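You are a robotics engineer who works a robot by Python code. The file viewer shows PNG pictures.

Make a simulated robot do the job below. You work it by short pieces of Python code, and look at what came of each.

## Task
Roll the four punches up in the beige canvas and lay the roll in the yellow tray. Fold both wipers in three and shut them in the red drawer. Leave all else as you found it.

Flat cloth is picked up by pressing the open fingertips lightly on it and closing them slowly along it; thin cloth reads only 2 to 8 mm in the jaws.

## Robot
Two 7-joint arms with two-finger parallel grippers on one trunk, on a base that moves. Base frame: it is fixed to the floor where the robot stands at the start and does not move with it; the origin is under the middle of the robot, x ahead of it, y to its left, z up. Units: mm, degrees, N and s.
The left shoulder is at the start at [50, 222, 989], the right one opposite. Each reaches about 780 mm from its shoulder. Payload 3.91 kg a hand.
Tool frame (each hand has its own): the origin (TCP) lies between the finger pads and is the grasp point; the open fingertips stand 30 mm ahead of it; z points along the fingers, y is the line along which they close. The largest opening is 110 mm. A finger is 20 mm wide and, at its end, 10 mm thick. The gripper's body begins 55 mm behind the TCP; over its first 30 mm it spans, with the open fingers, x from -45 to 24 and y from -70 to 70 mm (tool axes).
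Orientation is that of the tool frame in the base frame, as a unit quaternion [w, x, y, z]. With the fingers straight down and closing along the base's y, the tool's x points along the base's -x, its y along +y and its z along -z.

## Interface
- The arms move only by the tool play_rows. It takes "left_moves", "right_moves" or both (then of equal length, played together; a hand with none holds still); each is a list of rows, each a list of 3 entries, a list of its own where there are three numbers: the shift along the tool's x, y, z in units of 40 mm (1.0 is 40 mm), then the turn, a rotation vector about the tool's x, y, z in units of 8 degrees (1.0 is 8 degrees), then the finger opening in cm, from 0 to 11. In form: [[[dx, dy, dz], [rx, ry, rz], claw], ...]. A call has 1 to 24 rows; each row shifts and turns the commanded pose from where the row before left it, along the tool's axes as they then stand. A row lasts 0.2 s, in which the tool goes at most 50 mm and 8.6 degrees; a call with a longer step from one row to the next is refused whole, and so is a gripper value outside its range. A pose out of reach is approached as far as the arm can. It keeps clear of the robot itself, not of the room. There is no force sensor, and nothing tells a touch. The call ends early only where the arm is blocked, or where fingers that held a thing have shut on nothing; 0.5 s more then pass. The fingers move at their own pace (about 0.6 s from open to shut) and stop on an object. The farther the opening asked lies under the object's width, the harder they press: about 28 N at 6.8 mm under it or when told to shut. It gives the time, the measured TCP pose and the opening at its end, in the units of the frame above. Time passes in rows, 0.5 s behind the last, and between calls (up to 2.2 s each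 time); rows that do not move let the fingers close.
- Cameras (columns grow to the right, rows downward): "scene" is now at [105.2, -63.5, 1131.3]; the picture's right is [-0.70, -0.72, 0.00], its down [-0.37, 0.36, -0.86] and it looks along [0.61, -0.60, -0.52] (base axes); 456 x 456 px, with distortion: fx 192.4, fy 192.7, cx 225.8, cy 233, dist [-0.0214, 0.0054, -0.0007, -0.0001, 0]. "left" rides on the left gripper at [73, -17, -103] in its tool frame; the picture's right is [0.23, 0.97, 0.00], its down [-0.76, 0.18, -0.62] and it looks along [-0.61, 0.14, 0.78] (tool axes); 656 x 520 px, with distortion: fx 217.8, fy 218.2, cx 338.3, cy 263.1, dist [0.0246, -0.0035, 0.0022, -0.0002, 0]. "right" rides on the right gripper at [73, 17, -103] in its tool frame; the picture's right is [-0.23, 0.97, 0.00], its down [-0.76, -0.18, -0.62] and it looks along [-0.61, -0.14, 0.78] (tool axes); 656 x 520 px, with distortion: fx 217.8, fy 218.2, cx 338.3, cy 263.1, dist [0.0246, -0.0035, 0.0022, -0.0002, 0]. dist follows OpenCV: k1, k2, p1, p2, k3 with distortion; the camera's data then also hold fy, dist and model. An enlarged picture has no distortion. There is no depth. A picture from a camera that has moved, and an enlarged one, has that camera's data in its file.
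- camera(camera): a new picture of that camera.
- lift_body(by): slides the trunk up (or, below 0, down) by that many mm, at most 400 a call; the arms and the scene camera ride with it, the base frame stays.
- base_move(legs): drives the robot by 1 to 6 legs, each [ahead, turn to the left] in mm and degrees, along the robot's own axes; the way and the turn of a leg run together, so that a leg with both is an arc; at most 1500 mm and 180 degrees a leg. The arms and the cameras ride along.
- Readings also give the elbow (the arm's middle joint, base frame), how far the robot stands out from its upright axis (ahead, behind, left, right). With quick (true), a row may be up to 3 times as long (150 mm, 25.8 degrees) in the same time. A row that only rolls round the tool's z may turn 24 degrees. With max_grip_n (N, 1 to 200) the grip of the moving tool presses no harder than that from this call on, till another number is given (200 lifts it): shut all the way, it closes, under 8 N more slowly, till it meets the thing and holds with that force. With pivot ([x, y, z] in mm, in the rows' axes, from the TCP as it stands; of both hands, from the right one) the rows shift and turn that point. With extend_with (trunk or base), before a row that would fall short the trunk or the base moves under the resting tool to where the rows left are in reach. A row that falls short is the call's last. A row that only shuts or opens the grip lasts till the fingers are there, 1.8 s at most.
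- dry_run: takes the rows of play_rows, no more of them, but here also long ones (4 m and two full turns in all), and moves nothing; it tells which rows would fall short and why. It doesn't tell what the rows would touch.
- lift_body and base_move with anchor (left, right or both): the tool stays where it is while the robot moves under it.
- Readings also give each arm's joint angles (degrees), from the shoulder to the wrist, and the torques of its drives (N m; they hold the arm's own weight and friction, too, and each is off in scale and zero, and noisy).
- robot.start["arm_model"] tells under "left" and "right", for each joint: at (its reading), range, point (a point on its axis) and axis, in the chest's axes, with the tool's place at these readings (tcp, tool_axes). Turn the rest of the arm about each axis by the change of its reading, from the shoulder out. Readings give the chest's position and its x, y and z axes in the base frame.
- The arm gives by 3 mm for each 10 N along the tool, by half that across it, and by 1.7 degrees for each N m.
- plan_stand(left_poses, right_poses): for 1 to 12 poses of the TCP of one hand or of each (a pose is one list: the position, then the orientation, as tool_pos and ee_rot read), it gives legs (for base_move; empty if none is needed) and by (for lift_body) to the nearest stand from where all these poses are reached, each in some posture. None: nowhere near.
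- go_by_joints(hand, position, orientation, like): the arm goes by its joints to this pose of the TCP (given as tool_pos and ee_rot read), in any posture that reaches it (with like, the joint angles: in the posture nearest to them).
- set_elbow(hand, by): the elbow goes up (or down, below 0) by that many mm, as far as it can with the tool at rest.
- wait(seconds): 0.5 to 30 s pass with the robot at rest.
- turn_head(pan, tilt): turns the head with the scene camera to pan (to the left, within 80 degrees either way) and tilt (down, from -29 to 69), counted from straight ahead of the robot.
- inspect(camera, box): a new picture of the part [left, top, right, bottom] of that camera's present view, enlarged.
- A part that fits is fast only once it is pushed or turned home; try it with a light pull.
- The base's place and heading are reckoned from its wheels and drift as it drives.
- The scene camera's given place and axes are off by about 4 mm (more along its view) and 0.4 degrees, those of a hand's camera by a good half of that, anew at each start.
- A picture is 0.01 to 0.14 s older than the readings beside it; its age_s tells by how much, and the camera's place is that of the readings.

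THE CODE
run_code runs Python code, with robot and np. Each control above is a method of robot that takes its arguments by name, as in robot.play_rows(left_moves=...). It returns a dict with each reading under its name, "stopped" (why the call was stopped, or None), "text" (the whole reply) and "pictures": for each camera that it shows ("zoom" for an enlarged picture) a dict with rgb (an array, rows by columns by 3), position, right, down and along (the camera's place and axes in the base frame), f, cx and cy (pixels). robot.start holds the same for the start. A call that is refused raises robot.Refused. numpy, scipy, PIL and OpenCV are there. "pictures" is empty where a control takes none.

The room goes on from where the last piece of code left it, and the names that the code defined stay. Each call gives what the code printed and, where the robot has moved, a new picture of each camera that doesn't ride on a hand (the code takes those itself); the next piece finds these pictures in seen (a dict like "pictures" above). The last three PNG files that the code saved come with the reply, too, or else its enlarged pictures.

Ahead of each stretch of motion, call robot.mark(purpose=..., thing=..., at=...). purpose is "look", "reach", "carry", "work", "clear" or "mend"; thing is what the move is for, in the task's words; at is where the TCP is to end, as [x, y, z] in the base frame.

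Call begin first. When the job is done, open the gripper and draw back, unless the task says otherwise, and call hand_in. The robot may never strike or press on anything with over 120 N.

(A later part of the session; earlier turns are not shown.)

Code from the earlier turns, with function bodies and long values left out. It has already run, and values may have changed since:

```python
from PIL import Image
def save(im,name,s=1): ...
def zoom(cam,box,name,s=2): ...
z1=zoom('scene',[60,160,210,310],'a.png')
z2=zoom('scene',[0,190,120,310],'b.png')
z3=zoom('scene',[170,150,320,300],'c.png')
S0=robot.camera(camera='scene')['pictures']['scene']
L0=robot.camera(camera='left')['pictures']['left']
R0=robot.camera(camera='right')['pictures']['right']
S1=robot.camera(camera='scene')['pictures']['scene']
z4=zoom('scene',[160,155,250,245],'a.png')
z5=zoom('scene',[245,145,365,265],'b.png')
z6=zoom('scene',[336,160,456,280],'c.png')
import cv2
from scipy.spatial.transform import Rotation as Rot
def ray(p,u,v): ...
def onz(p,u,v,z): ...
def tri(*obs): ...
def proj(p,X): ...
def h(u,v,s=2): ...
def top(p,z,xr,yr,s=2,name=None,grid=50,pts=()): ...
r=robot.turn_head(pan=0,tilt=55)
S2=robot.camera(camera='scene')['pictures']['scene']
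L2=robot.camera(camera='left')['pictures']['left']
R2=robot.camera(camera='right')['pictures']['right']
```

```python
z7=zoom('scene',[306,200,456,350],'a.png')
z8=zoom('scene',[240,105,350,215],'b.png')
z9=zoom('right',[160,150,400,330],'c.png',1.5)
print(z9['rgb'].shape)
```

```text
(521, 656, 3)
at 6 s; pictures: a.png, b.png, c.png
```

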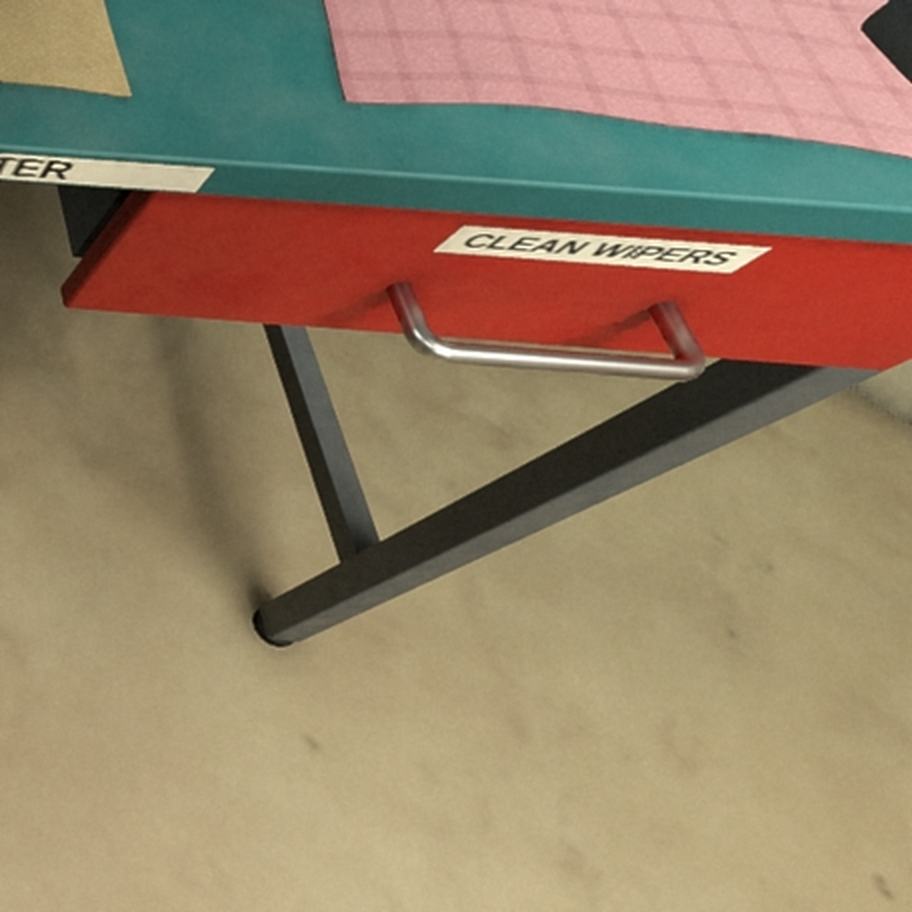

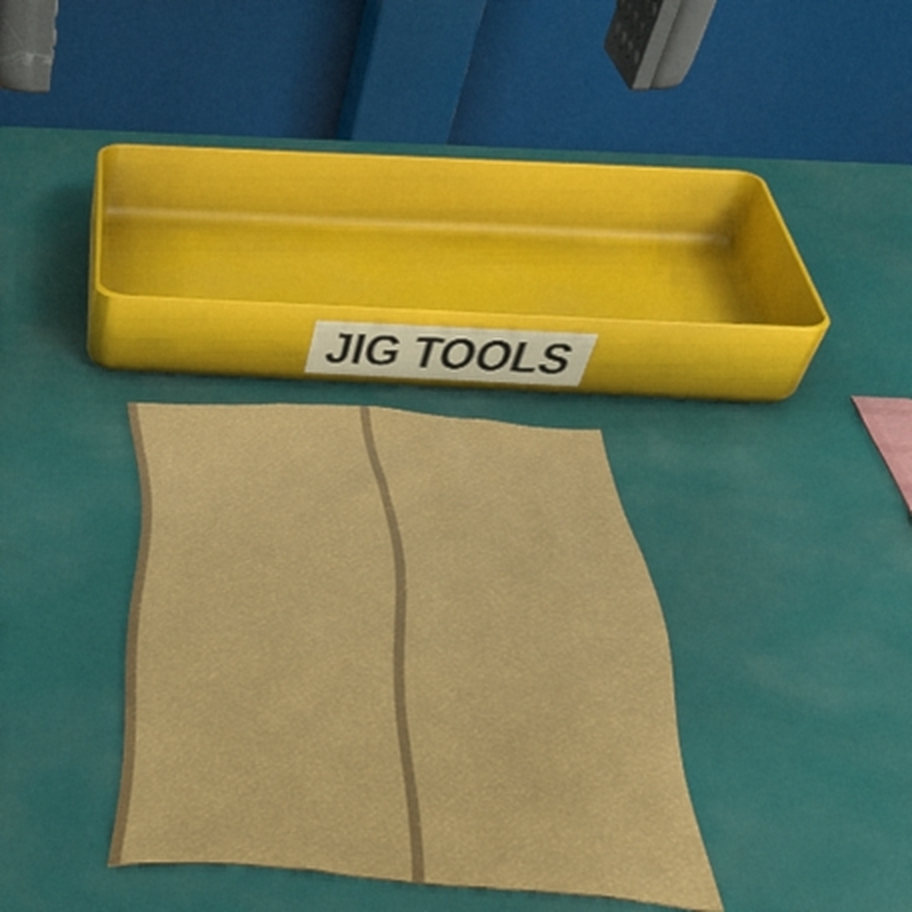

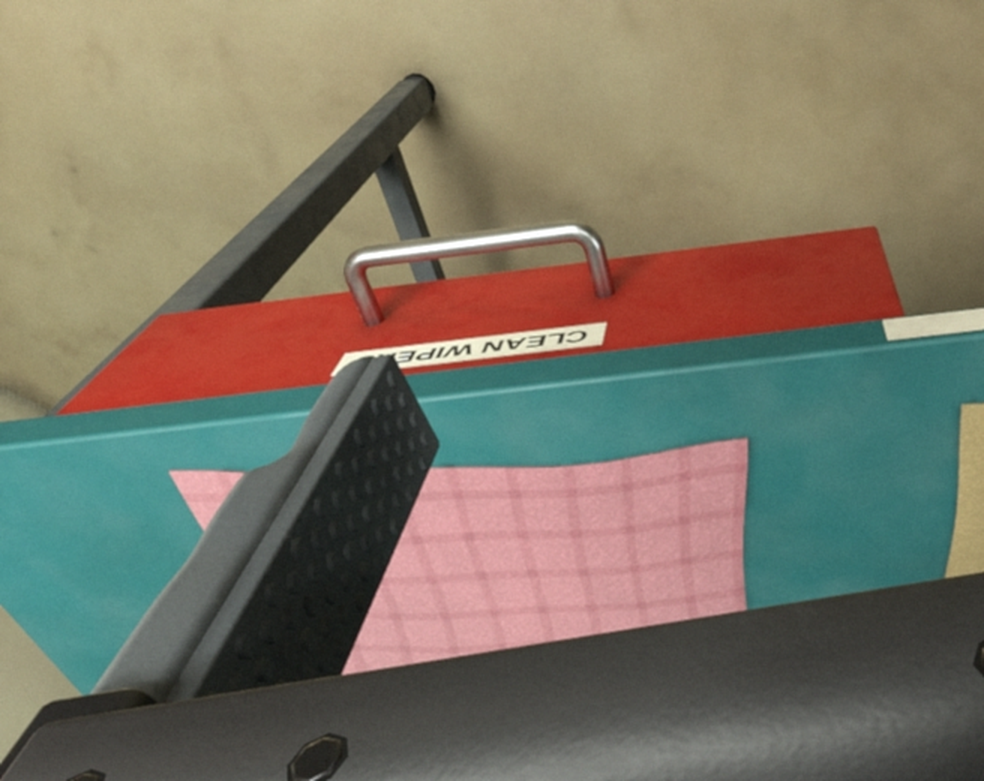

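```python
A=np.radians(-5.5)
def uv(X,A=A):
    X=np.asarray(X,float);c,s=np.cos(A),np.sin(A)
    return np.round([X[0]*c+X[1]*s,-X[0]*s+X[1]*c]+list(X[2:]),1)
def T(n,*o):
    X,e=tri(*o);print(n,X,uv(X),e);return X
T('handle L base',(z7,*h(398,289)),(z9,*h(604,292,1.5)),(L2,*h(184,90,1.5)))
T('handle R base',(z7,*h(662,309)),(z9,*h(374,320,1.5)),(z3,*h(630,515)),(L2,*h(33,33,1.5)))
T('handle L corner',(z7,*h(428,345)),(z9,*h(588,236,1.5)),(L2,*h(168,43,1.5)))
T('handle R corner',(z7,*h(694,368)),(z9,*h(355,262,1.5)),(z3,*h(673,540)))
T('drawer bl',(z7,*h(66,306)),(z9,*h(877,227,1.5)),(z3,*h(226,790)))
T('drawer br',(z7,*h(881,370)),(z9,*h(160,315,1.5)),(z3,*h(766,495)))
T('pink nl',(z7,*h(345,101)),(z9,*h(748,438,1.5)),(z3,*h(310,440)),(L2,*h(202,162,1.5)))
T('canvas nr',(z7,*h(132,96)),(z9,*h(961,404,1.5)),(z5,*h(851,709)),(L2,*h(312,196,1.5)))
T('canvas nl',(z8,*h(108,866)),(z5,*h(119,669)),(L2,*h(499,265,1.5)),(L0,*h(496,344,1.5)))
T('canvas fl',(z8,*h(128,403)),(z5,*h(97,321)),(L2,*h(446,424,1.5)))
T('canvas fr',(z8,*h(601,430)),(z5,*h(567,337)))
T('tray rim nr',(z8,*h(825,323)),(z5,*h(771,242)))
T('tray rim nl',(z8,*h(99,291)),(z5,*h(66,224)))
T('tray rim fr',(z8,*h(757,175)),(z5,*h(664,158)))
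T('table nl',(S2,*h(200,419)),(L2,*h(813,340,1.5)),(L0,*h(966,443,1.5)))
for q in [(104,148),(757,175),(825,323),(99,291)]: print(uv(onz(z8,*h(*q),900)))
print('table nr',uv(onz(R2,*h(194,385,1.5),857)),'far',uv(onz(S2,*h(315,233),857)),uv(onz(S2,*h(846,256),857)))
print('wheels',onz(S2,*h(384,710),60),onz(S2,*h(518,708),60))
print('legs',uv(onz(S2,*h(349,580),0)),uv(onz(S2,*h(704,610),0)))
print('platform',[uv(onz(S2,*h(*q),0)) for q in [(143,690),(330,568)]])
```

```text
handle L base [ 432.  -486.3  756.2] [ 476.6 -442.7  756.2] [2.8, 1.7, 2.5]
handle R base [ 420.1 -627.   752.6] [ 478.3 -583.8  752.6] [1.8, 0.9, 3.8, 4.8]
handle L corner [ 394.1 -482.3  763.4] [ 438.5 -442.3  763.4] [4.0, 2.4, 3.6]
handle R corner [ 386.8 -623.2  748.9] [ 444.8 -583.3  748.9] [2.1, 0.9, 2.1]
drawer bl [ 454.7 -325.1  700.1] [ 483.8 -280.   700.1] [2.0, 0.9, 1.6]
drawer br [ 408.8 -791.8  699.8] [ 482.8 -749.   699.8] [1.9, 1.6, 0.5]
pink nl [ 479.9 -413.1  860.5] [ 517.3 -365.2  860.5] [1.2, 1.6, 3.7, 4.0]
canvas nr [ 483.9 -307.4  860.3] [ 511.1 -259.6  860.3] [1.3, 0.9, 0.7, 2.0]
canvas nl [509.4 -86.2 856.8] [515.3 -37.  856.8] [1.7, 0.8, 2.5, 0.6]
canvas fl [ 807.  -120.7  856.9] [814.9 -42.8 856.9] [1.9, 1.2, 3.0]
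canvas fr [ 780.9 -339.7  859.8] [ 809.9 -263.3  859.8] [0.1, 0.1]
tray rim nr [ 808.9 -437.8  896.2] [ 847.1 -358.3  896.2] [0.5, 0.5]
tray rim nl [ 838.8 -104.1  895.3] [844.9 -23.2 895.3] [1.0, 1.0]
tray rim fr [ 944.4 -448.8  897.6] [ 983.1 -356.2  897.6] [0.3, 0.3]
table nl [511.  386.4 857.4] [471.6 433.6 857.4] [1.2, 2.1, 1.9]
[975.  -22.2 900. ]
[ 978.  -353.8  900. ]
[ 840.5 -354.3  900. ]
[836.4 -21.9 900. ]
table nr [ 471.7 -818.7  857. ] far [1084.5  441.7  857. ] [1100.1 -817.7  857. ]
wheels [166.70891081 186.15904736  60.        ] [ 170.83538384 -181.16387551   60.        ]
legs [512.2 402.9   0. ] [ 521.2 -783.8    0. ]
platform [array([126.6, 931.2,   0. ]), array([547.3, 479.3,   0. ])]
at 6 s; pictures: none, as the robot has not moved
```

```python
from scipy.spatial.transform import Slerp
from scipy.optimize import least_squares
AM=robot.start['arm_model']
def q2R(q): return Rot.from_quat([q[1],q[2],q[3],q[0]])
def R2q(R):
    x,y,z,w=R.as_quat(); return [float(w),float(x),float(y),float(z)]
def fk(hand,q):
    m=AM[hand];R=np.eye(3);t=np.zeros(3);pts=[]
    for i in range(7):
        p=np.array(m['point'][i]);a=np.array(m['axis'][i]);a=a/np.linalg.norm(a)
        pts.append(R@p+t)
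        Ri=Rot.from_rotvec(a*np.radians(q[i]-m['at'][i])).as_matrix()
        t=R@(p-Ri@p)+t;R=R@Ri
    return R@np.array(m['tcp'])+t,R@np.array(m['tool_axes']).T,pts
def ik(hand,p,R,q0,w=0.02,elb=None):
    rg=np.array(AM[hand]['range']);q0=np.clip(np.array(q0,float),rg[:,0]+1,rg[:,1]-1)
    def f(q):
        P,M,pts=fk(hand,q)
        e=[(P-p),3*np.degrees(Rot.from_matrix(M@R.as_matrix().T).as_rotvec()),w*(q-q0)]
        if elb is not None: e.append(0.02*(pts[3]-elb))
        return np.concatenate(e)
    s=least_squares(f,q0,bounds=(rg[:,0],rg[:,1]))
    return s.x.round(1),round(float(np.linalg.norm(s.fun[:6])),1),fk(hand,s.x)[2][3].round()
Rb=Rot.from_euler('z',A)   # bench frame -> base frame
def W(p): return Rb.apply(np.asarray(p,float))
def U(p): return Rb.inv().apply(np.asarray(p,float))
def ori(yaw,lean=0,side=0):
    # bench frame: fingers down, tool x (camera side) at angle yaw from +u; lean>0: hand leans toward robot; side>0: hand leans to the left
    R0=Rot.from_matrix(np.array([[1,0,0],[0,-1,0],[0,0,-1]]))
    return Rot.from_euler('x',-side,degrees=True)*Rot.from_euler('y',-lean,degrees=True)*Rot.from_euler('z',yaw,degrees=True)*R0
print(ori(0,30).apply([0,0,1]),ori(0,0,20).apply([0,0,1]))
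st=np.array([230,-100,1189.])
ql=robot.start['left_joint angles']
for n,p,o in [('punch near',(570,130,900),ori(-90)),('punch far',(715,130,900),ori(-90)),('place',(760,-140,890),ori(-90)),('flap',(802,-62,888),ori(0)),('flap end',(690,-62,900),ori(0,60)),('tail',(523,-62,888),ori(0)),('tail end',(790,-62,900),ori(0,-10)),('tray',(910,-170,895),ori(-90,30))]:
    print('L',n,ik('left',np.array(p)-st,o,ql))
for n,p,o in [('flap',(802,-240,888),ori(0)),('flap end',(690,-240,900),ori(0,60)),('tail',(523,-240,888),ori(0)),('tail end',(790,-240,900),ori(0,-10)),('pack',(710,-150,888),ori(90)),('tray',(910,-170,895),ori(90,30))]:
    print('R',n,ik('right',np.array(p)-st,o,[60,40,30,70,-60,80,0]),ik('right',np.array(p)-st,o,robot.start['right_joint angles']))
```

```text
[ 0.5        0.        -0.8660254] [ 0.         -0.34202014 -0.93969262]
L punch near (array([  94.5,   59.5, -117. ,  124.9, -101.7,   69.8,  -23.1]), 0.0, array([216., 470.,   4.]))
L punch far (array([  99.9,   39.3, -124.1,   88.9,  -80.8,   62.7,  -45. ]), 0.0, array([289., 398.,  30.]))
L place (array([  88.9,   -9.3, -118.9,   44.1,  -69.3,   69.6,  -40. ]), 0.0, array([341., 157., -15.]))
L flap (array([  99.1,    7.4, -147. ,   65.3, -164. ,  -28.2, -172. ]), 150.0, array([345., 250.,  30.]))
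L flap end (array([ 118.6,  -23. , -147. ,  120.3, -137.8,   73.7, -172. ]), 92.1, array([295.,  96., 114.]))
L tail (array([ 137.7,  -23. , -147. ,  132.1, -147.4,   11. , -172. ]), 46.5, array([244.,  96., 188.]))
L tail end (array([  94.2,    5.8, -147. ,   49.8, -164. ,  -53.3, -172. ]), 148.1, array([348., 242.,   5.]))
L tray (array([  75.7,  -23. ,  -95.7,    9.1, -112.6,   47.2,  -47.9]), 27.8, array([307.,  88., -68.]))
R flap (array([  60.2,   11.1,  -47.6,   54. , -134.6,   97.5,   28.6]), 0.0, array([ 313., -265., -135.])) (array([-66. , 147. ,  28.3,  88.3, 157.9, -24.6, 172. ]), 121.3, array([ 290., -376.,   88.]))
R flap end (array([ -12.2,  -23. ,    6.4,  120.2, -164. ,   45.4,  -35. ]), 39.2, array([  11., -108., -273.])) (array([  2.7,  19.3, -31.6, 121. , 161.3,  64.3,  41.2]), 0.0, array([  80., -311., -283.]))
R tail (array([  26.5,   34.7,  -47.9,  131. , -132.1,  115. ,   66.9]), 0.0, array([ 175., -380., -221.])) (array([-55.9, 147. ,   7.9, 133.5, 164. ,   5. , 172. ]), 86.8, array([ 269., -382.,  124.]))
R tail end (array([  65.2,    7.7,  -48.4,   43.7, -129.8,  104. ,   25.4]), 0.0, array([ 325., -247., -113.])) (array([-66. , 147. ,  29.6,  85.8, 158.6, -34.2, 172. ]), 126.6, array([ 290., -376.,   88.]))
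R pack (array([  57.9,   13.7,  -63.3,   79.4, -124.4,   99.7,  -34.8]), 0.0, array([ 303., -275., -148.])) (array([-66. , 147. ,  44.7, 109.1,  98.7, -35.5, 156.2]), 105.8, array([ 291., -373.,   92.]))
R tray (array([  67.5,   -0.8,  -59.6,   34.6, -143.9,   61.9,  -55.3]), 0.0, array([ 329., -201., -104.])) (array([-66. , 147. ,  41.2,  94.7,  70.3, -20.4, 165.7]), 164.6, array([ 291., -373.,   91.]))
at 6 s; pictures: none, as the robot has not moved
```

```python
ql=[85,30,-100,80,-90,75,20]
for n,p,o in [('punch near',(570,130,900),ori(-90)),('punch far',(715,130,900),ori(-90)),('place',(760,-140,890),ori(-90)),('flap',(802,-62,888),ori(0)),('flap end',(690,-62,900),ori(0,60)),('tail',(523,-62,888),ori(0)),('tail end',(790,-62,900),ori(0,-10)),('tray',(910,-170,895),ori(-90,30))]:
    print('L',n,ik('left',np.array(p)-st,o,ql))
for qr in ([85,30,-100,80,-90,75,0],[85,30,100,80,90,75,0],[85,30,-100,80,90,-75,-120]):
  for n,p,o in [('flap',(802,-240,888),ori(0)),('flap end',(690,-240,900),ori(0,60)),('tail',(523,-240,888),ori(0)),('tail end',(790,-240,900),ori(0,-10)),('pack',(710,-150,888),ori(90)),('tray',(910,-170,895),ori(90,30))]:
    print('R',n,ik('right',np.array(p)-st,o,qr))
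  print()
```

```text
L punch near (array([  87.6,   61. , -108.9,  124.9, -103.3,   73.6,  -24. ]), 0.0, array([210., 473., -13.]))
L punch far (array([  86.2,   43.8, -103.1,   88.9,  -92.5,   74.2,  -44.3]), 0.0, array([277., 414., -20.]))
L place (array([ 81.3,  -6.7, -99.8,  44.2, -89.8,  77.7, -38.4]), 0.0, array([339., 168., -48.]))
L flap (array([ 81.2,   0.2, -99.2,  39.6, -88.5,  77.4,  40. ]), 0.0, array([344., 203., -49.]))
L flap end (array([  89.4,   10.2, -130.4,  111.4, -164. ,   84.7,  130. ]), 0.1, array([345., 260., -16.]))
L tail (array([  75.8,   23.5,  -99.9,  120.7, -109.3,   83.6,   99.5]), 0.0, array([321., 323., -72.]))
L tail end (array([ 80.7,  -7.5, -96.5,  22.4, -83.7,  88.1,  29.7]), 0.1, array([338., 164., -50.]))
L tray (array([  75.6,  -23. ,  -93.9,    9.1, -114.5,   47.3,  -48. ]), 27.8, array([307.,  88., -68.]))
R flap (array([ 82.5,  17.4, -99.9,  54. , -88.7,  75.9,  37.1]), 0.0, array([ 337., -293.,  -41.]))
R flap end (array([ 102.4,   16.2, -147. ,  120.3, -164. ,   77. ,  141.5]), 14.1, array([ 336., -295.,   46.]))
R tail (array([  74.1,   46.1,  -99.3,  131. , -112.1,   82. ,   87.3]), 0.0, array([ 261., -423.,  -63.]))
R tail end (array([ 82.6,  12.8, -98.7,  43.7, -82.4,  86.2,  30.5]), 0.0, array([ 342., -269.,  -41.]))
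R pack (array([  83.9,   16.9, -102.5,   79.4,  -93.3,   75. ,  -26.4]), 0.0, array([ 338., -290.,  -35.]))
R tray (array([  81.4,    0.9, -106.5,   34.6, -102.5,   49.8,  -45.8]), 0.0, array([ 344., -207.,  -50.]))

R flap (array([ 98.9, -23. , 147. ,  50.5,  44.1,  59.8,  -9.6]), 5.5, array([ 327., -116.,   27.]))
R flap end (array([  96.5,  -23. ,  147. ,  113.7,  157.9,   89.4, -136.4]), 103.9, array([ 328., -116.,   15.]))
R tail (array([112.6, -23. , 147. , 128.2,  97.4,  65.6, -96.7]), 108.9, array([ 313., -116.,   91.]))
R tail end (array([ 95.8, -23. , 140. ,  43.7,  46.8,  73.8,  -7.5]), 0.0, array([ 329., -118.,   13.]))
R pack (array([102. , -23. , 147. ,  91.4, 107.3,  66.5, 172. ]), 164.9, array([ 326., -116.,   42.]))
R tray (array([ 88. , -23. , 147. ,  47.7, 133.5,  17.1, 172. ]), 84.1, array([ 327., -116.,  -27.]))

R flap (array([  82.3,   17.4,  -99.7,   54. ,   91.1,  -76.1, -142.9]), 0.0, array([ 337., -293.,  -42.]))
R flap end (array([  67.5,   42.5, -107.9,  121. ,   -4.8,  -78.2,  -75.9]), 0.0, array([ 262., -409.,  -95.]))
R tail (array([  80.6,   45.1, -106.2,  131. ,   69.6,  -77.5,  -90.9]), 0.0, array([ 270., -419.,  -42.]))
R tail end (array([  82.1,   12.8,  -97.4,   43.7,   96.5,  -86.7, -149.5]), 0.0, array([ 341., -269.,  -43.]))
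R pack (array([ 111.7,    2.7, -143.7,   97.3,   90. ,  -35.3, -172. ]), 54.3, array([ 333., -225.,   95.]))
R tray (array([  97.3,   -0.3, -147. ,   60.3,   68.1,  -26.7, -172. ]), 46.1, array([ 347., -210.,   21.]))
at 6 s; pictures: none, as the robot has not moved
```

```python
def legs_to(r,tgt,head,back=False):
    x,y,hd=r['robot x, y, heading'];d=np.array(tgt[:2])-[x,y]
    a=np.degrees(np.arctan2(d[1],d[0]));L=float(np.linalg.norm(d))
    if back: a+=180;L=-L
    w=lambda t:float((t+180)%360-180)
    return [[0,w(a-hd)],[L,0],[0,w(head-a)]]
r=robot.camera(camera='scene')
print(r.keys())
lg=legs_to(robot.start,W([235,-100,0]),-5.5);print(lg)
robot.mark(purpose='reach',thing='punches',at=[663,-254,1188])
r=robot.base_move(legs=lg);print(r['text'])
S3=robot.camera(camera='scene')['pictures']['scene']
save(S3['rgb'],'a.png',2)
```

```text
dict_keys(['stopped', 'text', 'taken', 'pictures'])
[[0, -29.18495798075864], [256.2665356969203, 0], [0, 23.68495798075864]]
time_s: 10.5
left_tool_pos: [664.6, -261.7, 1187.7]
left_ee_rot: [0.0, 0.051, 0.999, 0.0]
left_width: 110.0
left_joint angles: [118.7, -9.0, -96.4, 53.6, -60.6, 98.2, -116.8]
left_joint torques: [11.84, 3.31, 3.8, -2.58, 0.06, 0.14, 0.01]
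left_elbow: [547.0, -3.0, 1327.0]
right_tool_pos: [480.0, -534.9, 1132.1]
right_ee_rot: [0.001, 0.051, 0.999, 0.0]
right_width: 110.0
right_joint angles: [19.7, 114.4, -5.3, 122.1, 117.7, -90.5, 27.0]
right_joint torques: [4.57, 7.7, 4.32, -2.37, 0.04, 0.01, -0.04]
right_elbow: [204.9, -622.0, 1310.0]
trunk travel left (down, up): [-431.0, 52.0]
robot x, y, heading: [226.6, -125.5, -5.5]
stands out: [500.0, 290.0, 290.0, 570.0]
chest position: [226.4, -127.6, 1188.9]
chest axes: [[0.995, -0.0998, 0.0001], [0.0998, 0.995, 0.0002], [-0.0001, -0.0002, 1.0]]
head pan, tilt: [-0.1, 55.0]
at 10 s; pictures: scene, a.png
```

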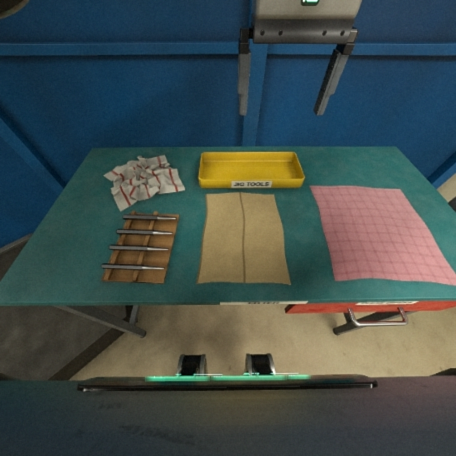

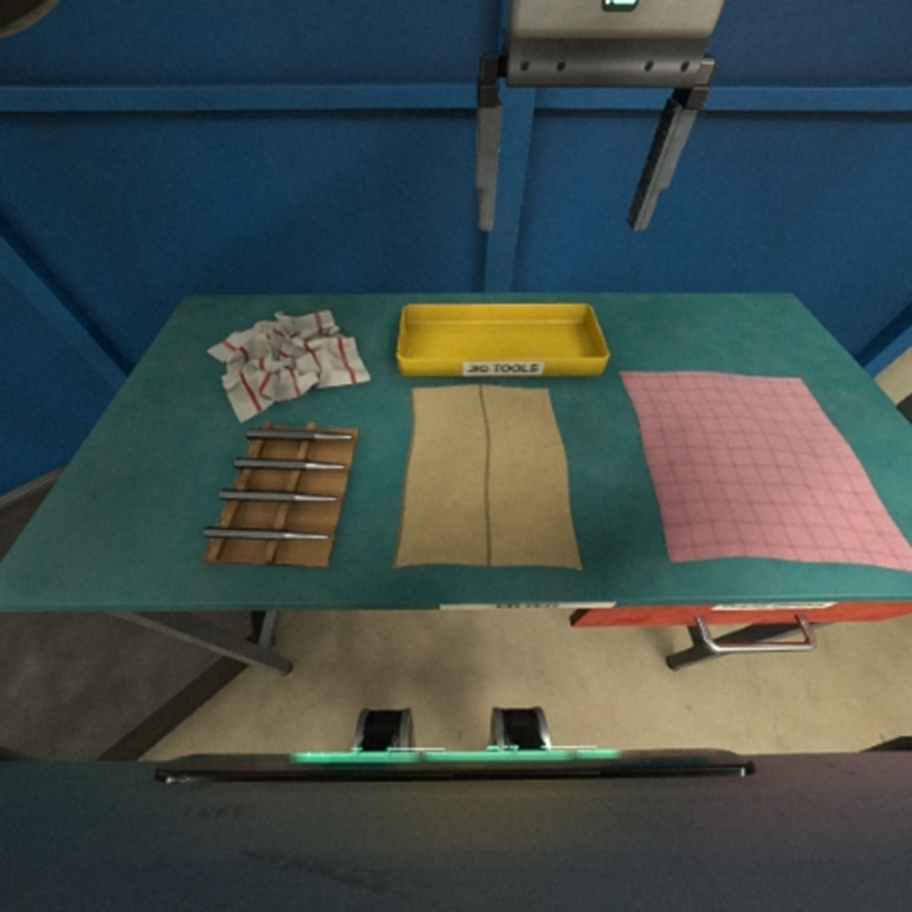

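```python
last=r
def B(p):
    q=dict(p)
    for k in ['position','right','down','along']: q[k]=U(p[k])
    return q
def cam(c,name=None,s=1.5):
    p=B(robot.camera(camera=c)['pictures'][c])
    if name: save(p['rgb'],name,s)
    return p
def zb(c,box,name=None,s=2):
    z=B(robot.inspect(camera=c,box=[int(round(b)) for b in box])['pictures']['zoom'])
    if name: save(z['rgb'],name,s)
    return z
def zat(c,X,half,name=None,s=2):
    p=cam(c);u,v=proj(p,X);H,Wd=p['rgb'].shape[:2]
    hy=half*H/Wd
    u=np.clip(u,half,Wd-half);v=np.clip(v,hy,H-hy)
    return zb(c,[u-half,v-hy,u+half,v+hy],name,s)
zp=zb('scene',[95,200,185,290],'a.png')
zc=zb('scene',[190,185,300,295])
top(zc,858,(480,860),(-340,40),2.4,'b.png')
top(zp,877,(520,760),(20,260),4,'c.png',grid=20)
```

```text
at 10 s; pictures: a.png, b.png, c.png
```

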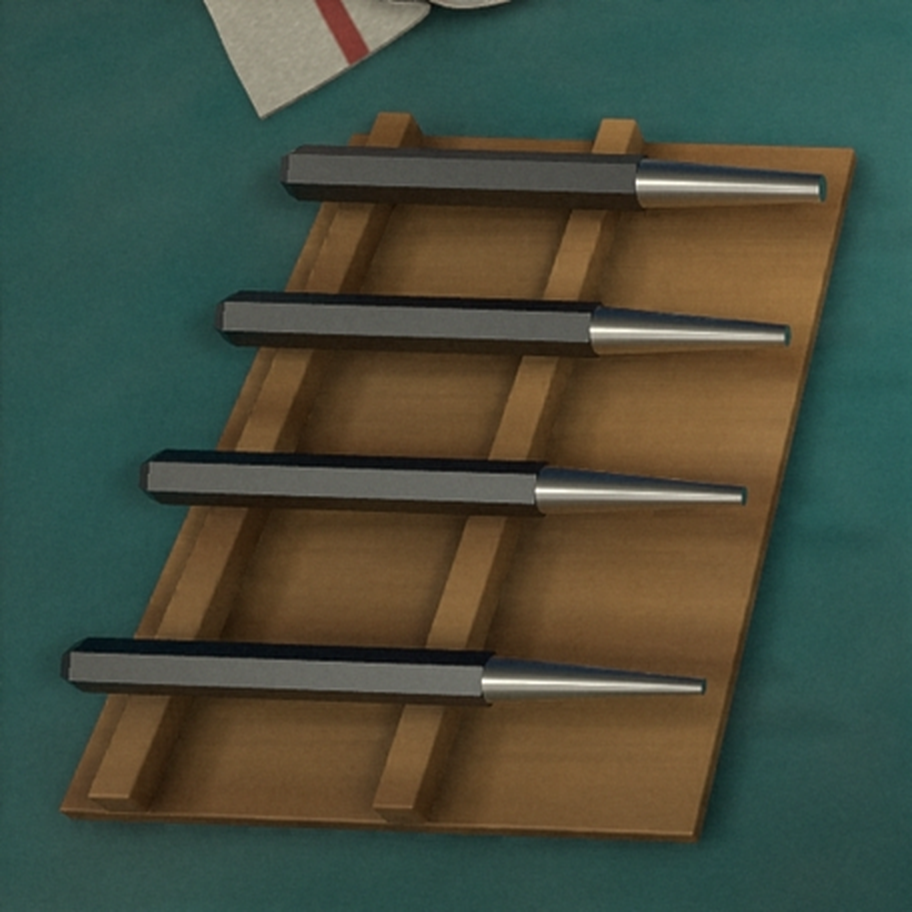

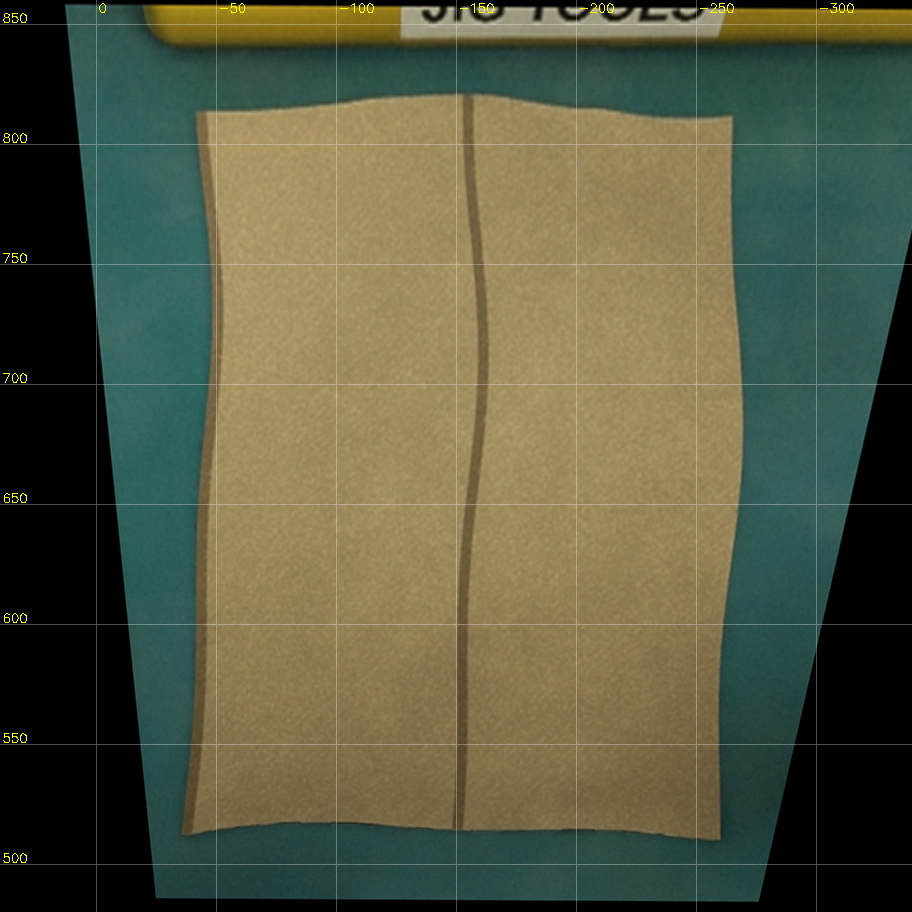

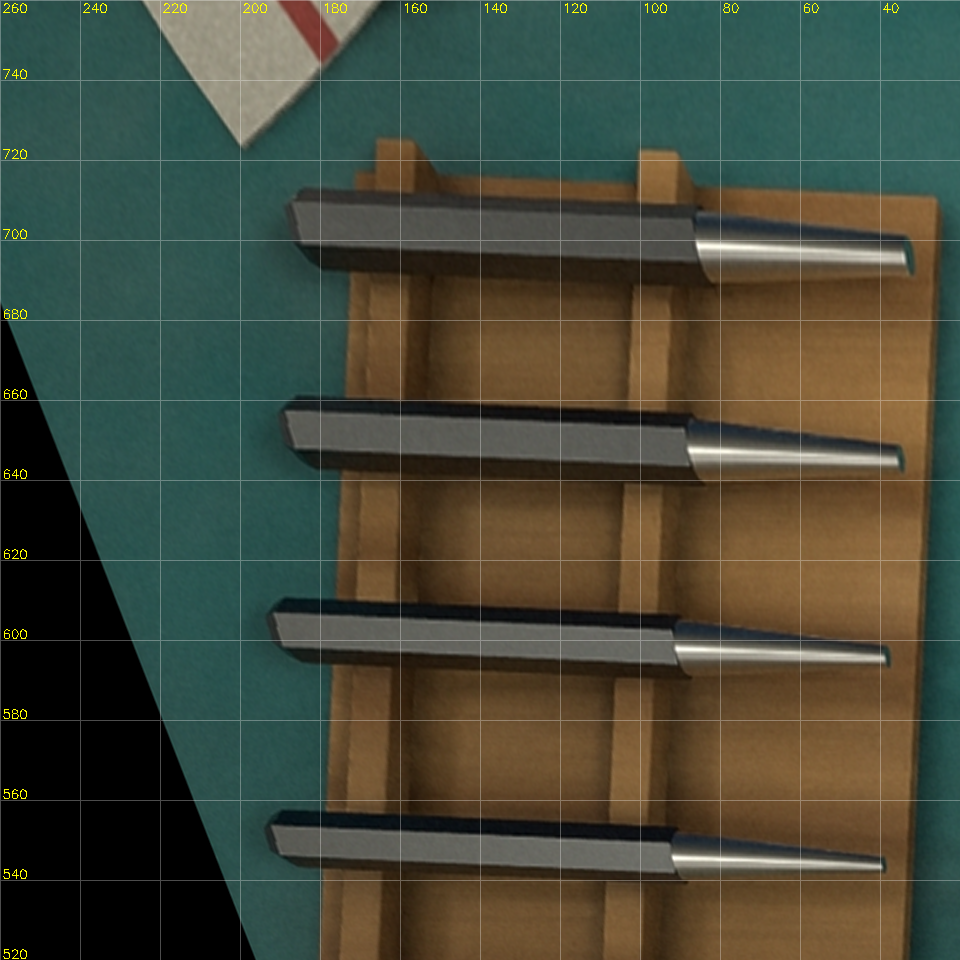

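```python
z4b=B(z4)
for a,b in [((722,637),(704,687)),((739,540),(745,495)),((761,461),(789,335)),((140,599),(67,667)),((202,507),(146,477)),((260,432),(221,319)),((309,366),(287,172)),((706,760),(696,835)),((112,714),(61,809)),((416,700),(375,808)),((153,683),(90,796))]:
    print(tri((z4b,*h(*a)),(zp,*h(*b))))
for zz in (877,880):
  for a,b in [((704,687),(67,667)),((745,495),(146,477)),((789,335),(221,319)),((823,188),(287,172))]:
    t=onz(zp,*h(*a),zz);hd=onz(zp,*h(*b),zz);d=hd-t
    print(t.round(1),hd.round(1),np.linalg.norm(d).round(1),np.degrees(np.arctan2(d[0],d[1])).round(1))
print(U(last['left_tool_pos']),U(last['right_tool_pos']))
```

```text
(array([542.1,  37.8, 880.6]), [0.1, 0.1])
(array([594.3,  37. , 880.2]), [0.1, 0.1])
(array([643.2,  33.6, 880.2]), [0.3, 0.3])
(array([547.7, 188. , 880.7]), [0.8, 0.8])
(array([599.7, 187.2, 880.7]), [0.9, 0.9])
(array([648.1, 183.8, 881.2]), [0.8, 0.8])
(array([699.1, 181.8, 880.9]), [0.9, 0.9])
(array([512.6,  39.1, 863.6]), [0.3, 0.3])
(array([519.5, 188.4, 863.7]), [0.5, 0.5])
(array([515. , 109.5, 875.1]), [0.0, 0.0])
(array([518.6, 176. , 874. ]), [0.4, 0.4])
[543.7  38.9 877. ] [549.7 191.6 877. ] 152.8 2.3
[596.1  37.9 877. ] [602.3 190.9 877. ] 153.1 2.3
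[645.4  34.4 877. ] [651.5 187.8 877. ] 153.6 2.3
[696.   32.5 877. ] [702.8 185.6 877. ] 153.2 2.5
[542.3  37.9 880. ] [548.3 189.5 880. ] 151.7 2.3
[594.4  36.9 880. ] [600.5 188.8 880. ] 152.0 2.3
[643.3  33.4 880. ] [649.4 185.7 880. ] 152.5 2.3
[693.6  31.5 880. ] [700.3 183.5 880. ] 152.1 2.5
[ 686.62314687 -196.79609799 1187.7       ] [ 529.05806824 -486.4314653  1132.1       ]
at 10 s; pictures: none, as the robot has not moved
```

```python
CMD={}
def meas(hand,r=None):
    r=r or last
    return U(r[hand+'_tool_pos']),Rb.inv()*q2R(r[hand+'_ee_rot'])
def sync(hand,g=None):
    p,R=meas(hand);CMD[hand]=[p,R,g if g is not None else (CMD[hand][2] if hand in CMD else 110)]
sync('left');sync('right')
def seg(a,b,n,ease=False):
    sl=Slerp([0,1],Rot.concatenate([a[1],b[1]]));out=[]
    for i in range(1,n+1):
        t=i/n
        if ease: t=0.5*t+0.5*(3*t*t-2*t**3)
        out.append([np.asarray(a[0],float)*(1-t)+np.asarray(b[0],float)*t,sl(t),a[2]*(1-t)+b[2]*t])
    return out
def need(a,b,v=42,w=7.5):
    return max(1,int(np.ceil(max(np.linalg.norm(np.asarray(b[0])-a[0])/v,np.degrees((b[1]*a[1].inv()).magnitude())/w)-1e-6)))
def curve(a,via,b,n=None,v=42,w=7.5,rad=40,t0=0,t1=1,ease=0.5):
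    # polyline a->via->b with rounded corners, resampled; orientation and grip blend between fractions t0..t1
    P=[np.asarray(a[0],float)]+[np.asarray(x,float) for x in via]+[np.asarray(b[0],float)]
    pts=[P[0]]
    for i in range(1,len(P)-1):
        d0=P[i-1]-P[i];d1=P[i+1]-P[i];l0=np.linalg.norm(d0);l1=np.linalg.norm(d1)
        s0=P[i]+d0/l0*min(rad,l0*(0.5 if i>1 else 0.7));s1=P[i]+d1/l1*min(rad,l1*(0.5 if i<len(P)-2 else 0.7))
        for t in np.linspace(0,1,12): pts.append((1-t)**2*s0+2*t*(1-t)*P[i]+t*t*s1)
    pts.append(P[-1]);pts=np.array(pts)
    L=np.r_[0,np.cumsum(np.linalg.norm(np.diff(pts,axis=0),axis=1))]+np.arange(len(pts))*1e-9
    ang=np.degrees((b[1]*a[1].inv()).magnitude());k=1+0.5*ease
    if n is None: n=max(1,int(np.ceil(k*max(L[-1]/v,ang/w/(t1-t0)))))
    sl=Slerp([0,1],Rot.concatenate([a[1],b[1]]));out=[]
    for i in range(1,n+1):
        t=i/n;t=(1-ease)*t+ease*(3*t*t-2*t**3)
        f=float(np.clip((t-t0)/(t1-t0),0,1))
        out.append([np.array([np.interp(t*L[-1],L,pts[:,j]) for j in range(3)]),sl(f),a[2]*(1-f)+b[2]*f])
    return out
def torows(hand,poses):
    p,R,g=CMD[hand];rows=[]
    for P,Q,G in poses:
        d=R.inv().apply(np.asarray(P)-p)/40;w=np.degrees((R.inv()*Q).as_rotvec())/8
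        rows.append([[float(x) for x in d],[float(x) for x in w],float(np.clip(G/10,0,11))]);p,R=np.asarray(P,float),Q
    return rows
def rep(hs=('left','right')):
    for hd in hs:
        p,R=meas(hd);e=np.degrees((R*CMD[hd][1].inv()).as_rotvec())
        print(hd,'at',p.round(1),'err',(p-CMD[hd][0]).round(1),e.round(1),'w',last[hd+'_width'],'q',last[hd+'_joint angles'],'tq',last[hd+'_joint torques'],'elb',U(last[hd+'_elbow']).round())
    print('t',last['time_s'],'chest',U(last['chest position']).round(1),'stopped',last['stopped'])
def play(left=None,right=None,quiet=False,**kw):
    global last
    D={k:list(v) for k,v in (('left',left),('right',right)) if v}
    n=max(len(v) for v in D.values())
    for k in D: D[k]+= [D[k][-1]]*(n-len(D[k]))
    for i in range(0,n,24):
        args={k+'_moves':torows(k,v[i:i+24]) for k,v in D.items()}
        last=robot.play_rows(**args,**kw)
        for k,v in D.items(): CMD[k]=[np.asarray(v[i:i+24][-1][0],float),v[i:i+24][-1][1],v[i:i+24][-1][2]]
        if last['stopped']:
            print('STOPPED',last['text']);break
    if not quiet: rep(D.keys())
    return not last['stopped']
def dry(left=None,right=None):
    D={k:list(v) for k,v in (('left',left),('right',right)) if v}
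    n=max(len(v) for v in D.values())
    for k in D:
        D[k]+= [D[k][-1]]*(n-len(D[k]))
        if n>24: D[k]=[D[k][int(round(i))] for i in np.linspace(0,n-1,24)]
    print(n,'rows:',robot.dry_run(**{k+'_moves':torows(k,v) for k,v in D.items()})['text'])
def mark(p,t,at): robot.mark(purpose=p,thing=t,at=[float(x) for x in W(at).round()])
def pose(p,o,g): return [np.array(p,float),o,g]
PU=[(697.1,124),(646.6,126),(597.8,129),(545.9,130)]
op=ori(-92.3)
pl=curve(CMD['left'],[(697.1,124,1010)],pose((697.1,124,945),op,36),rad=80)
dry(left=pl)
mark('reach','punch',(697.1,124,904))
play(left=pl)
Lp=cam('left','a.png')
zL=zat('left',(697,124,885),70,'b.png',1.5)
```

```text
15 rows: every row is in reach
left at [696.7 124.3 943.9] err [-0.4  0.3 -1.1] [-0.2  0.3 -0.1] w 36.0 q [107.2, 44.1, -124.5, 98.4, -79.8, 66.6, -43.8] tq [11.11, -1.33, 5.41, -0.67, 0.04, 0.04, -0.03] elb [ 507.  312. 1245.]
t 13.8 chest [ 237.8 -105.  1189.6] stopped None
at 14 s; pictures: scene, a.png, b.png
```

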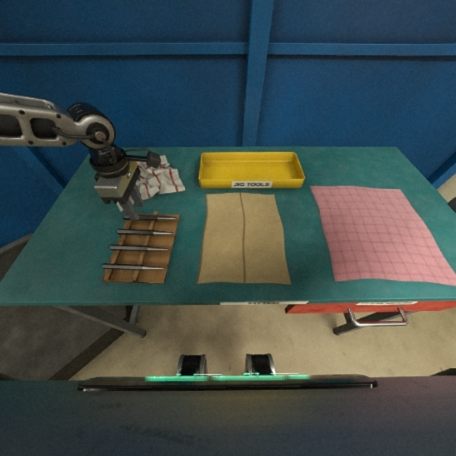

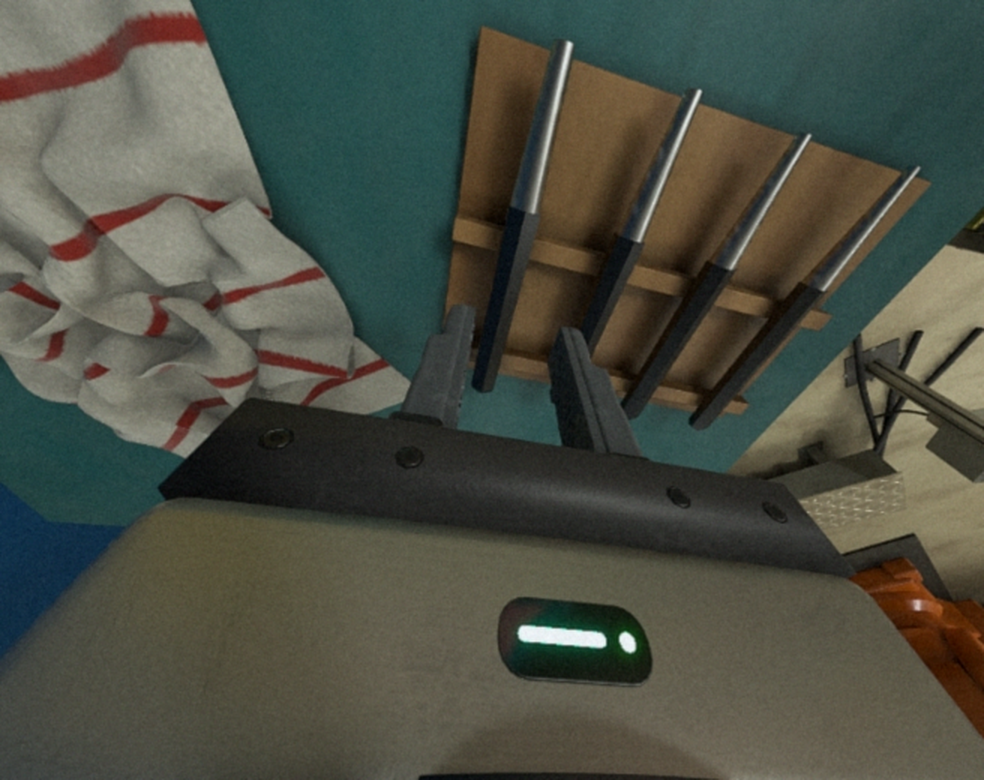

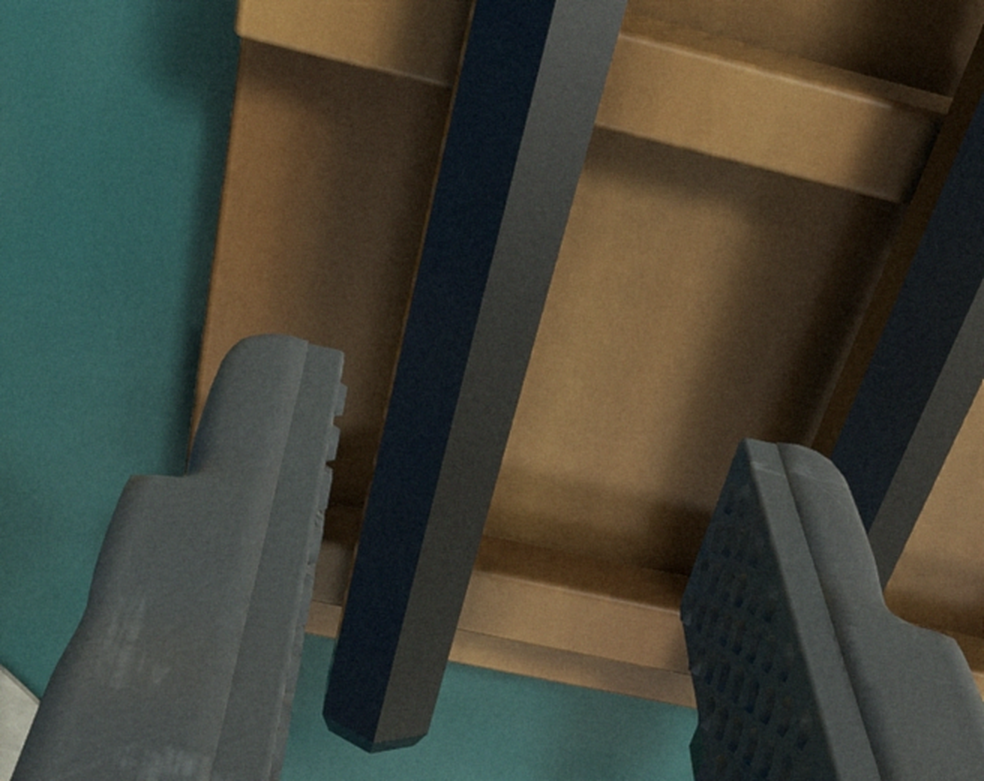

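```python
for a,b in [((917,167),(704,687)),((807,135),(745,495)),((694,90),(789,335)),((565,42),(823,188)),((930,182),(696,835)),((482,28),(854,149))]:
    print(tri((Lp,*h(*a,1.5)),(zp,*h(*b))), onz(Lp,*h(*a,1.5),880.5).round(1))
print(tri((zL,*h(376,740,1.5)),(zp,*h(287,172))))
# fingertip check: pad corner seen by the hand camera
p,R=meas('left')
for sy in (-1,1):
    X=p+R.apply([10,18*sy,30]);print(X.round(1),(proj(zL,X)*1.5).round())
top(Lp,880.5,(520,760),(20,260),4,'a.png',grid=20)
wL=zb('left',[0,60,300,330],'b.png',1.5)
```

```text
(array([542.3,  34. , 881.6]), [3.3, 3.3]) [542.8  30.8 880.5]
(array([594.2,  32.9, 881.8]), [3.4, 3.4]) [594.7  29.6 880.5]
(array([644. ,  29.3, 881.1]), [4.0, 4.0]) [645.4  25.6 880.5]
(array([694.1,  27. , 882.3]), [4.5, 4.5]) [696.   22.7 880.5]
(array([513. ,  35.5, 863.9]), [3.1, 3.1]) [532.5  34.3 880.5]
(array([723.8,  26.2, 864.6]), [4.3, 4.3]) [724.8  25.  880.5]
(array([702.7, 184.6, 876.1]), [1.4, 1.4])
[714.1 113.5 913.8] [337. 388.]
[678.1 115.  914. ] [706. 467.]
at 14 s; pictures: a.png, b.png
```

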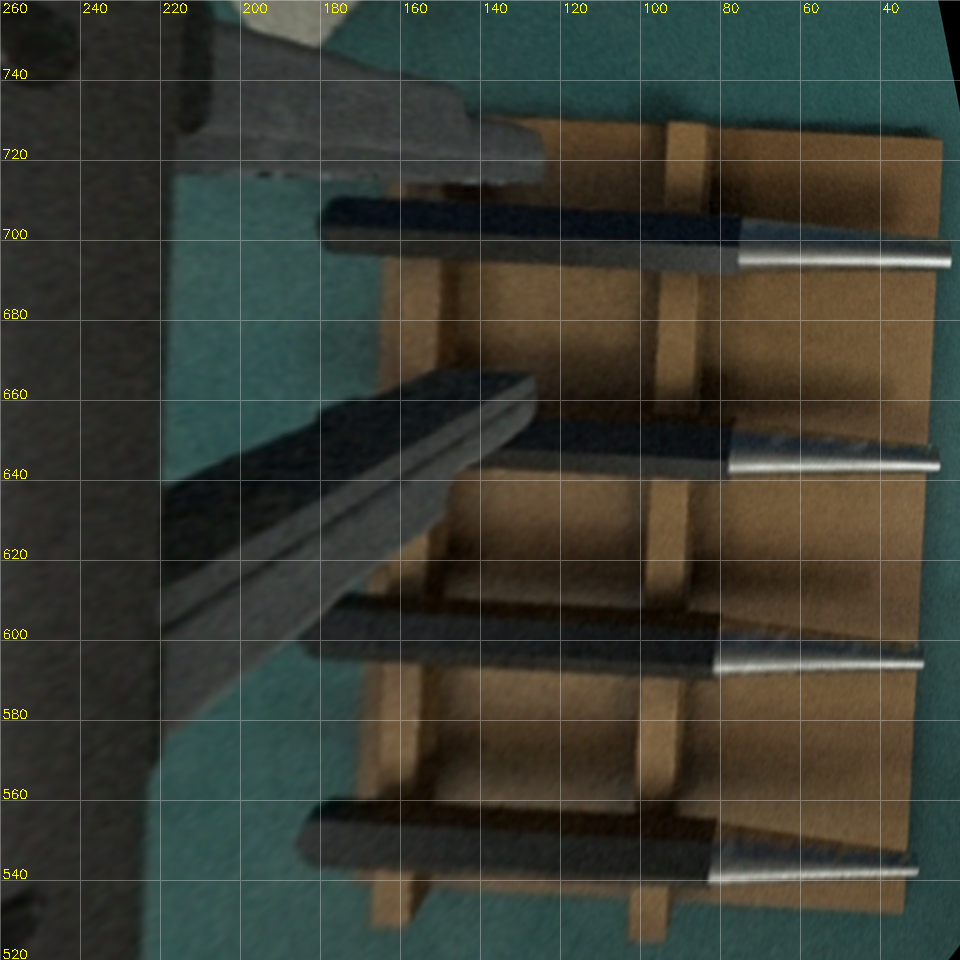

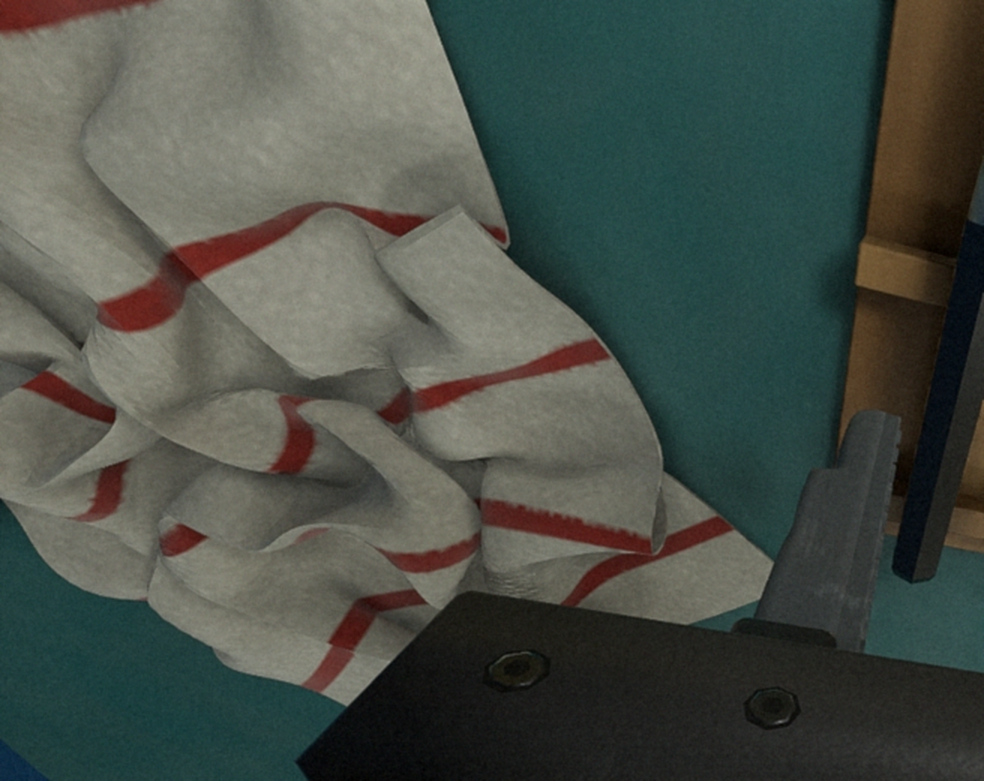

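```python
def fingers(hand,z,s,name,extra=()):
    p,R=meas(hand);w=last[hand+'_width']/2
    im=np.array(Image.fromarray(z['rgb']).resize((int(z['rgb'].shape[1]*s),int(z['rgb'].shape[0]*s)),Image.LANCZOS))
    for sy in (-1,1):
        c=[p+R.apply([x,sy*y,30]) for x,y in ((10,w),(10,w+10),(-10,w+10),(-10,w))]
        q=(proj(z,np.array(c))+.5)*s-.5
        cv2.polylines(im,[q.round().astype(np.int32)],True,(255,0,255),1)
        print(q.round().tolist())
    for X in extra:
        q=(proj(z,X)+.5)*s-.5;cv2.circle(im,tuple(int(v) for v in q.round()),4,(255,0,0),1)
    save(im,name)
zs=zat('scene',(697,124,925),22)
fingers('left',zs,2,'a.png')
fingers('left',zL,1.5,'b.png')
```

```text
[[598.0, 412.0], [618.0, 358.0], [471.0, 354.0], [449.0, 408.0]]
[[518.0, 618.0], [495.0, 679.0], [338.0, 675.0], [363.0, 614.0]]
[[337.0, 388.0], [229.0, 365.0], [205.0, 549.0], [304.0, 569.0]]
[[707.0, 468.0], [805.0, 489.0], [738.0, 655.0], [647.0, 636.0]]
at 14 s; pictures: a.png, b.png
```

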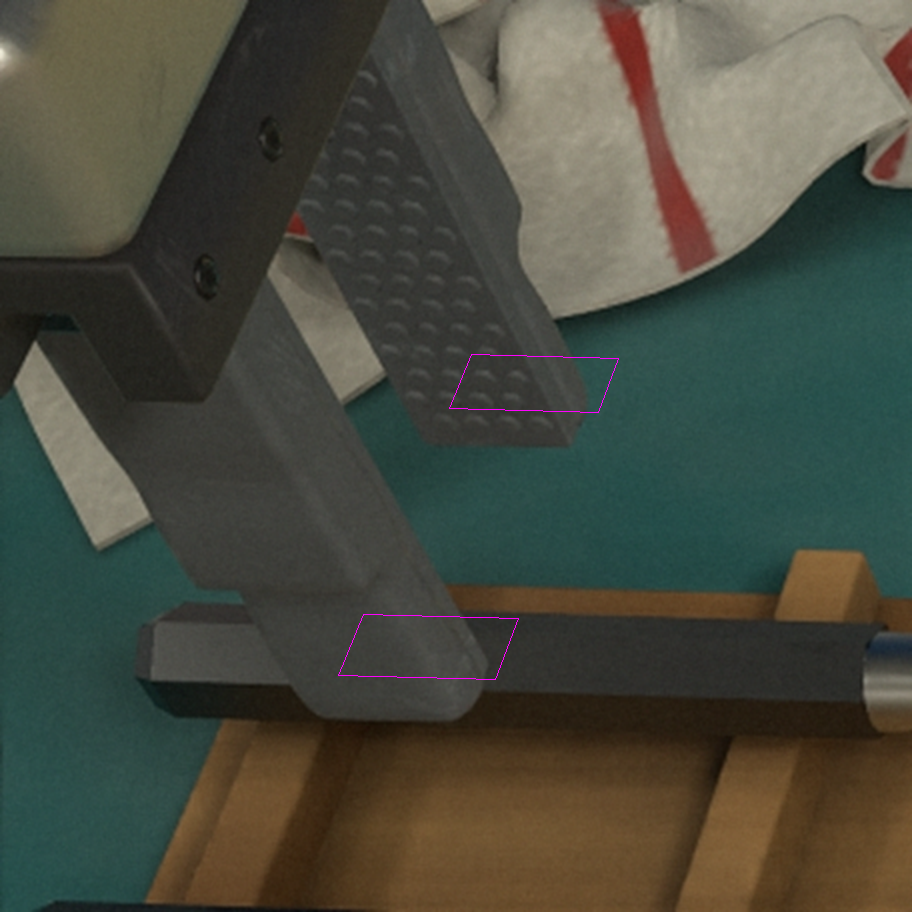

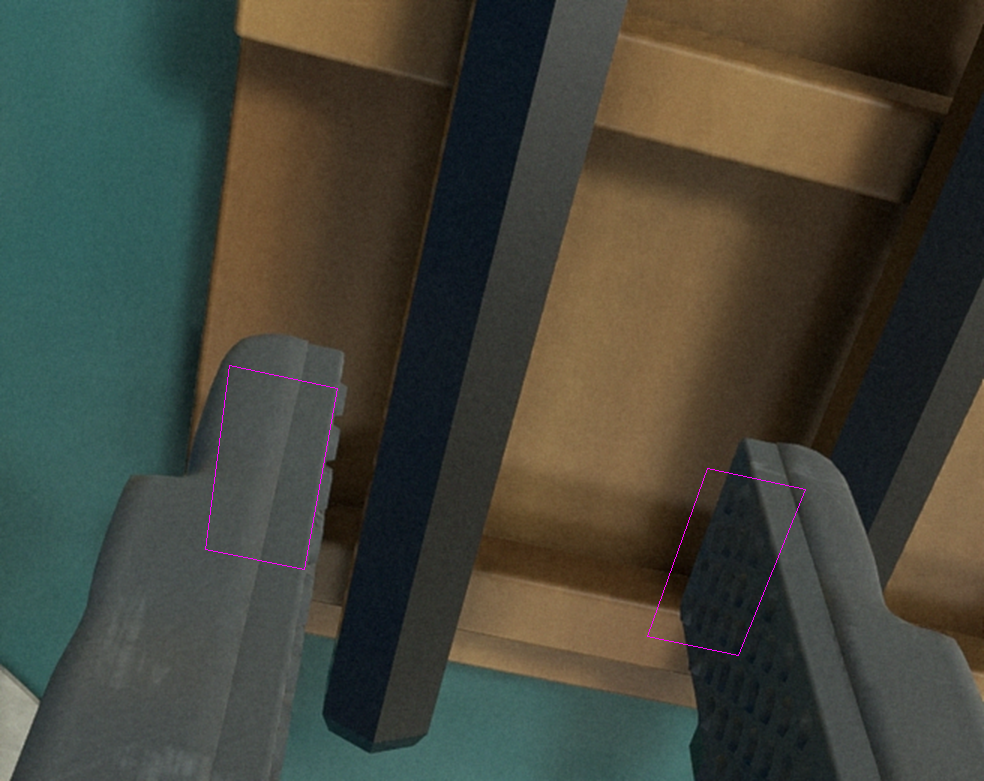

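```python
pR,RR=meas('right')
zr1=zat('right',pR+RR.apply([0,55,20]),55);fingers('right',zr1,1.5,'a.png')
zr2=zat('right',pR+RR.apply([0,-55,20]),55);fingers('right',zr2,1.5,'b.png')
Rp=cam('right','c.png')
```

```text
[[-999.0, 511.0], [-1116.0, 537.0], [-1002.0, 734.0], [-892.0, 712.0]]
[[449.0, 201.0], [597.0, 169.0], [585.0, 421.0], [449.0, 448.0]]
[[468.0, 216.0], [351.0, 241.0], [465.0, 438.0], [574.0, 417.0]]
[[1914.0, -94.0], [2062.0, -126.0], [2051.0, 126.0], [1915.0, 153.0]]
at 14 s; pictures: a.png, b.png, c.png
```

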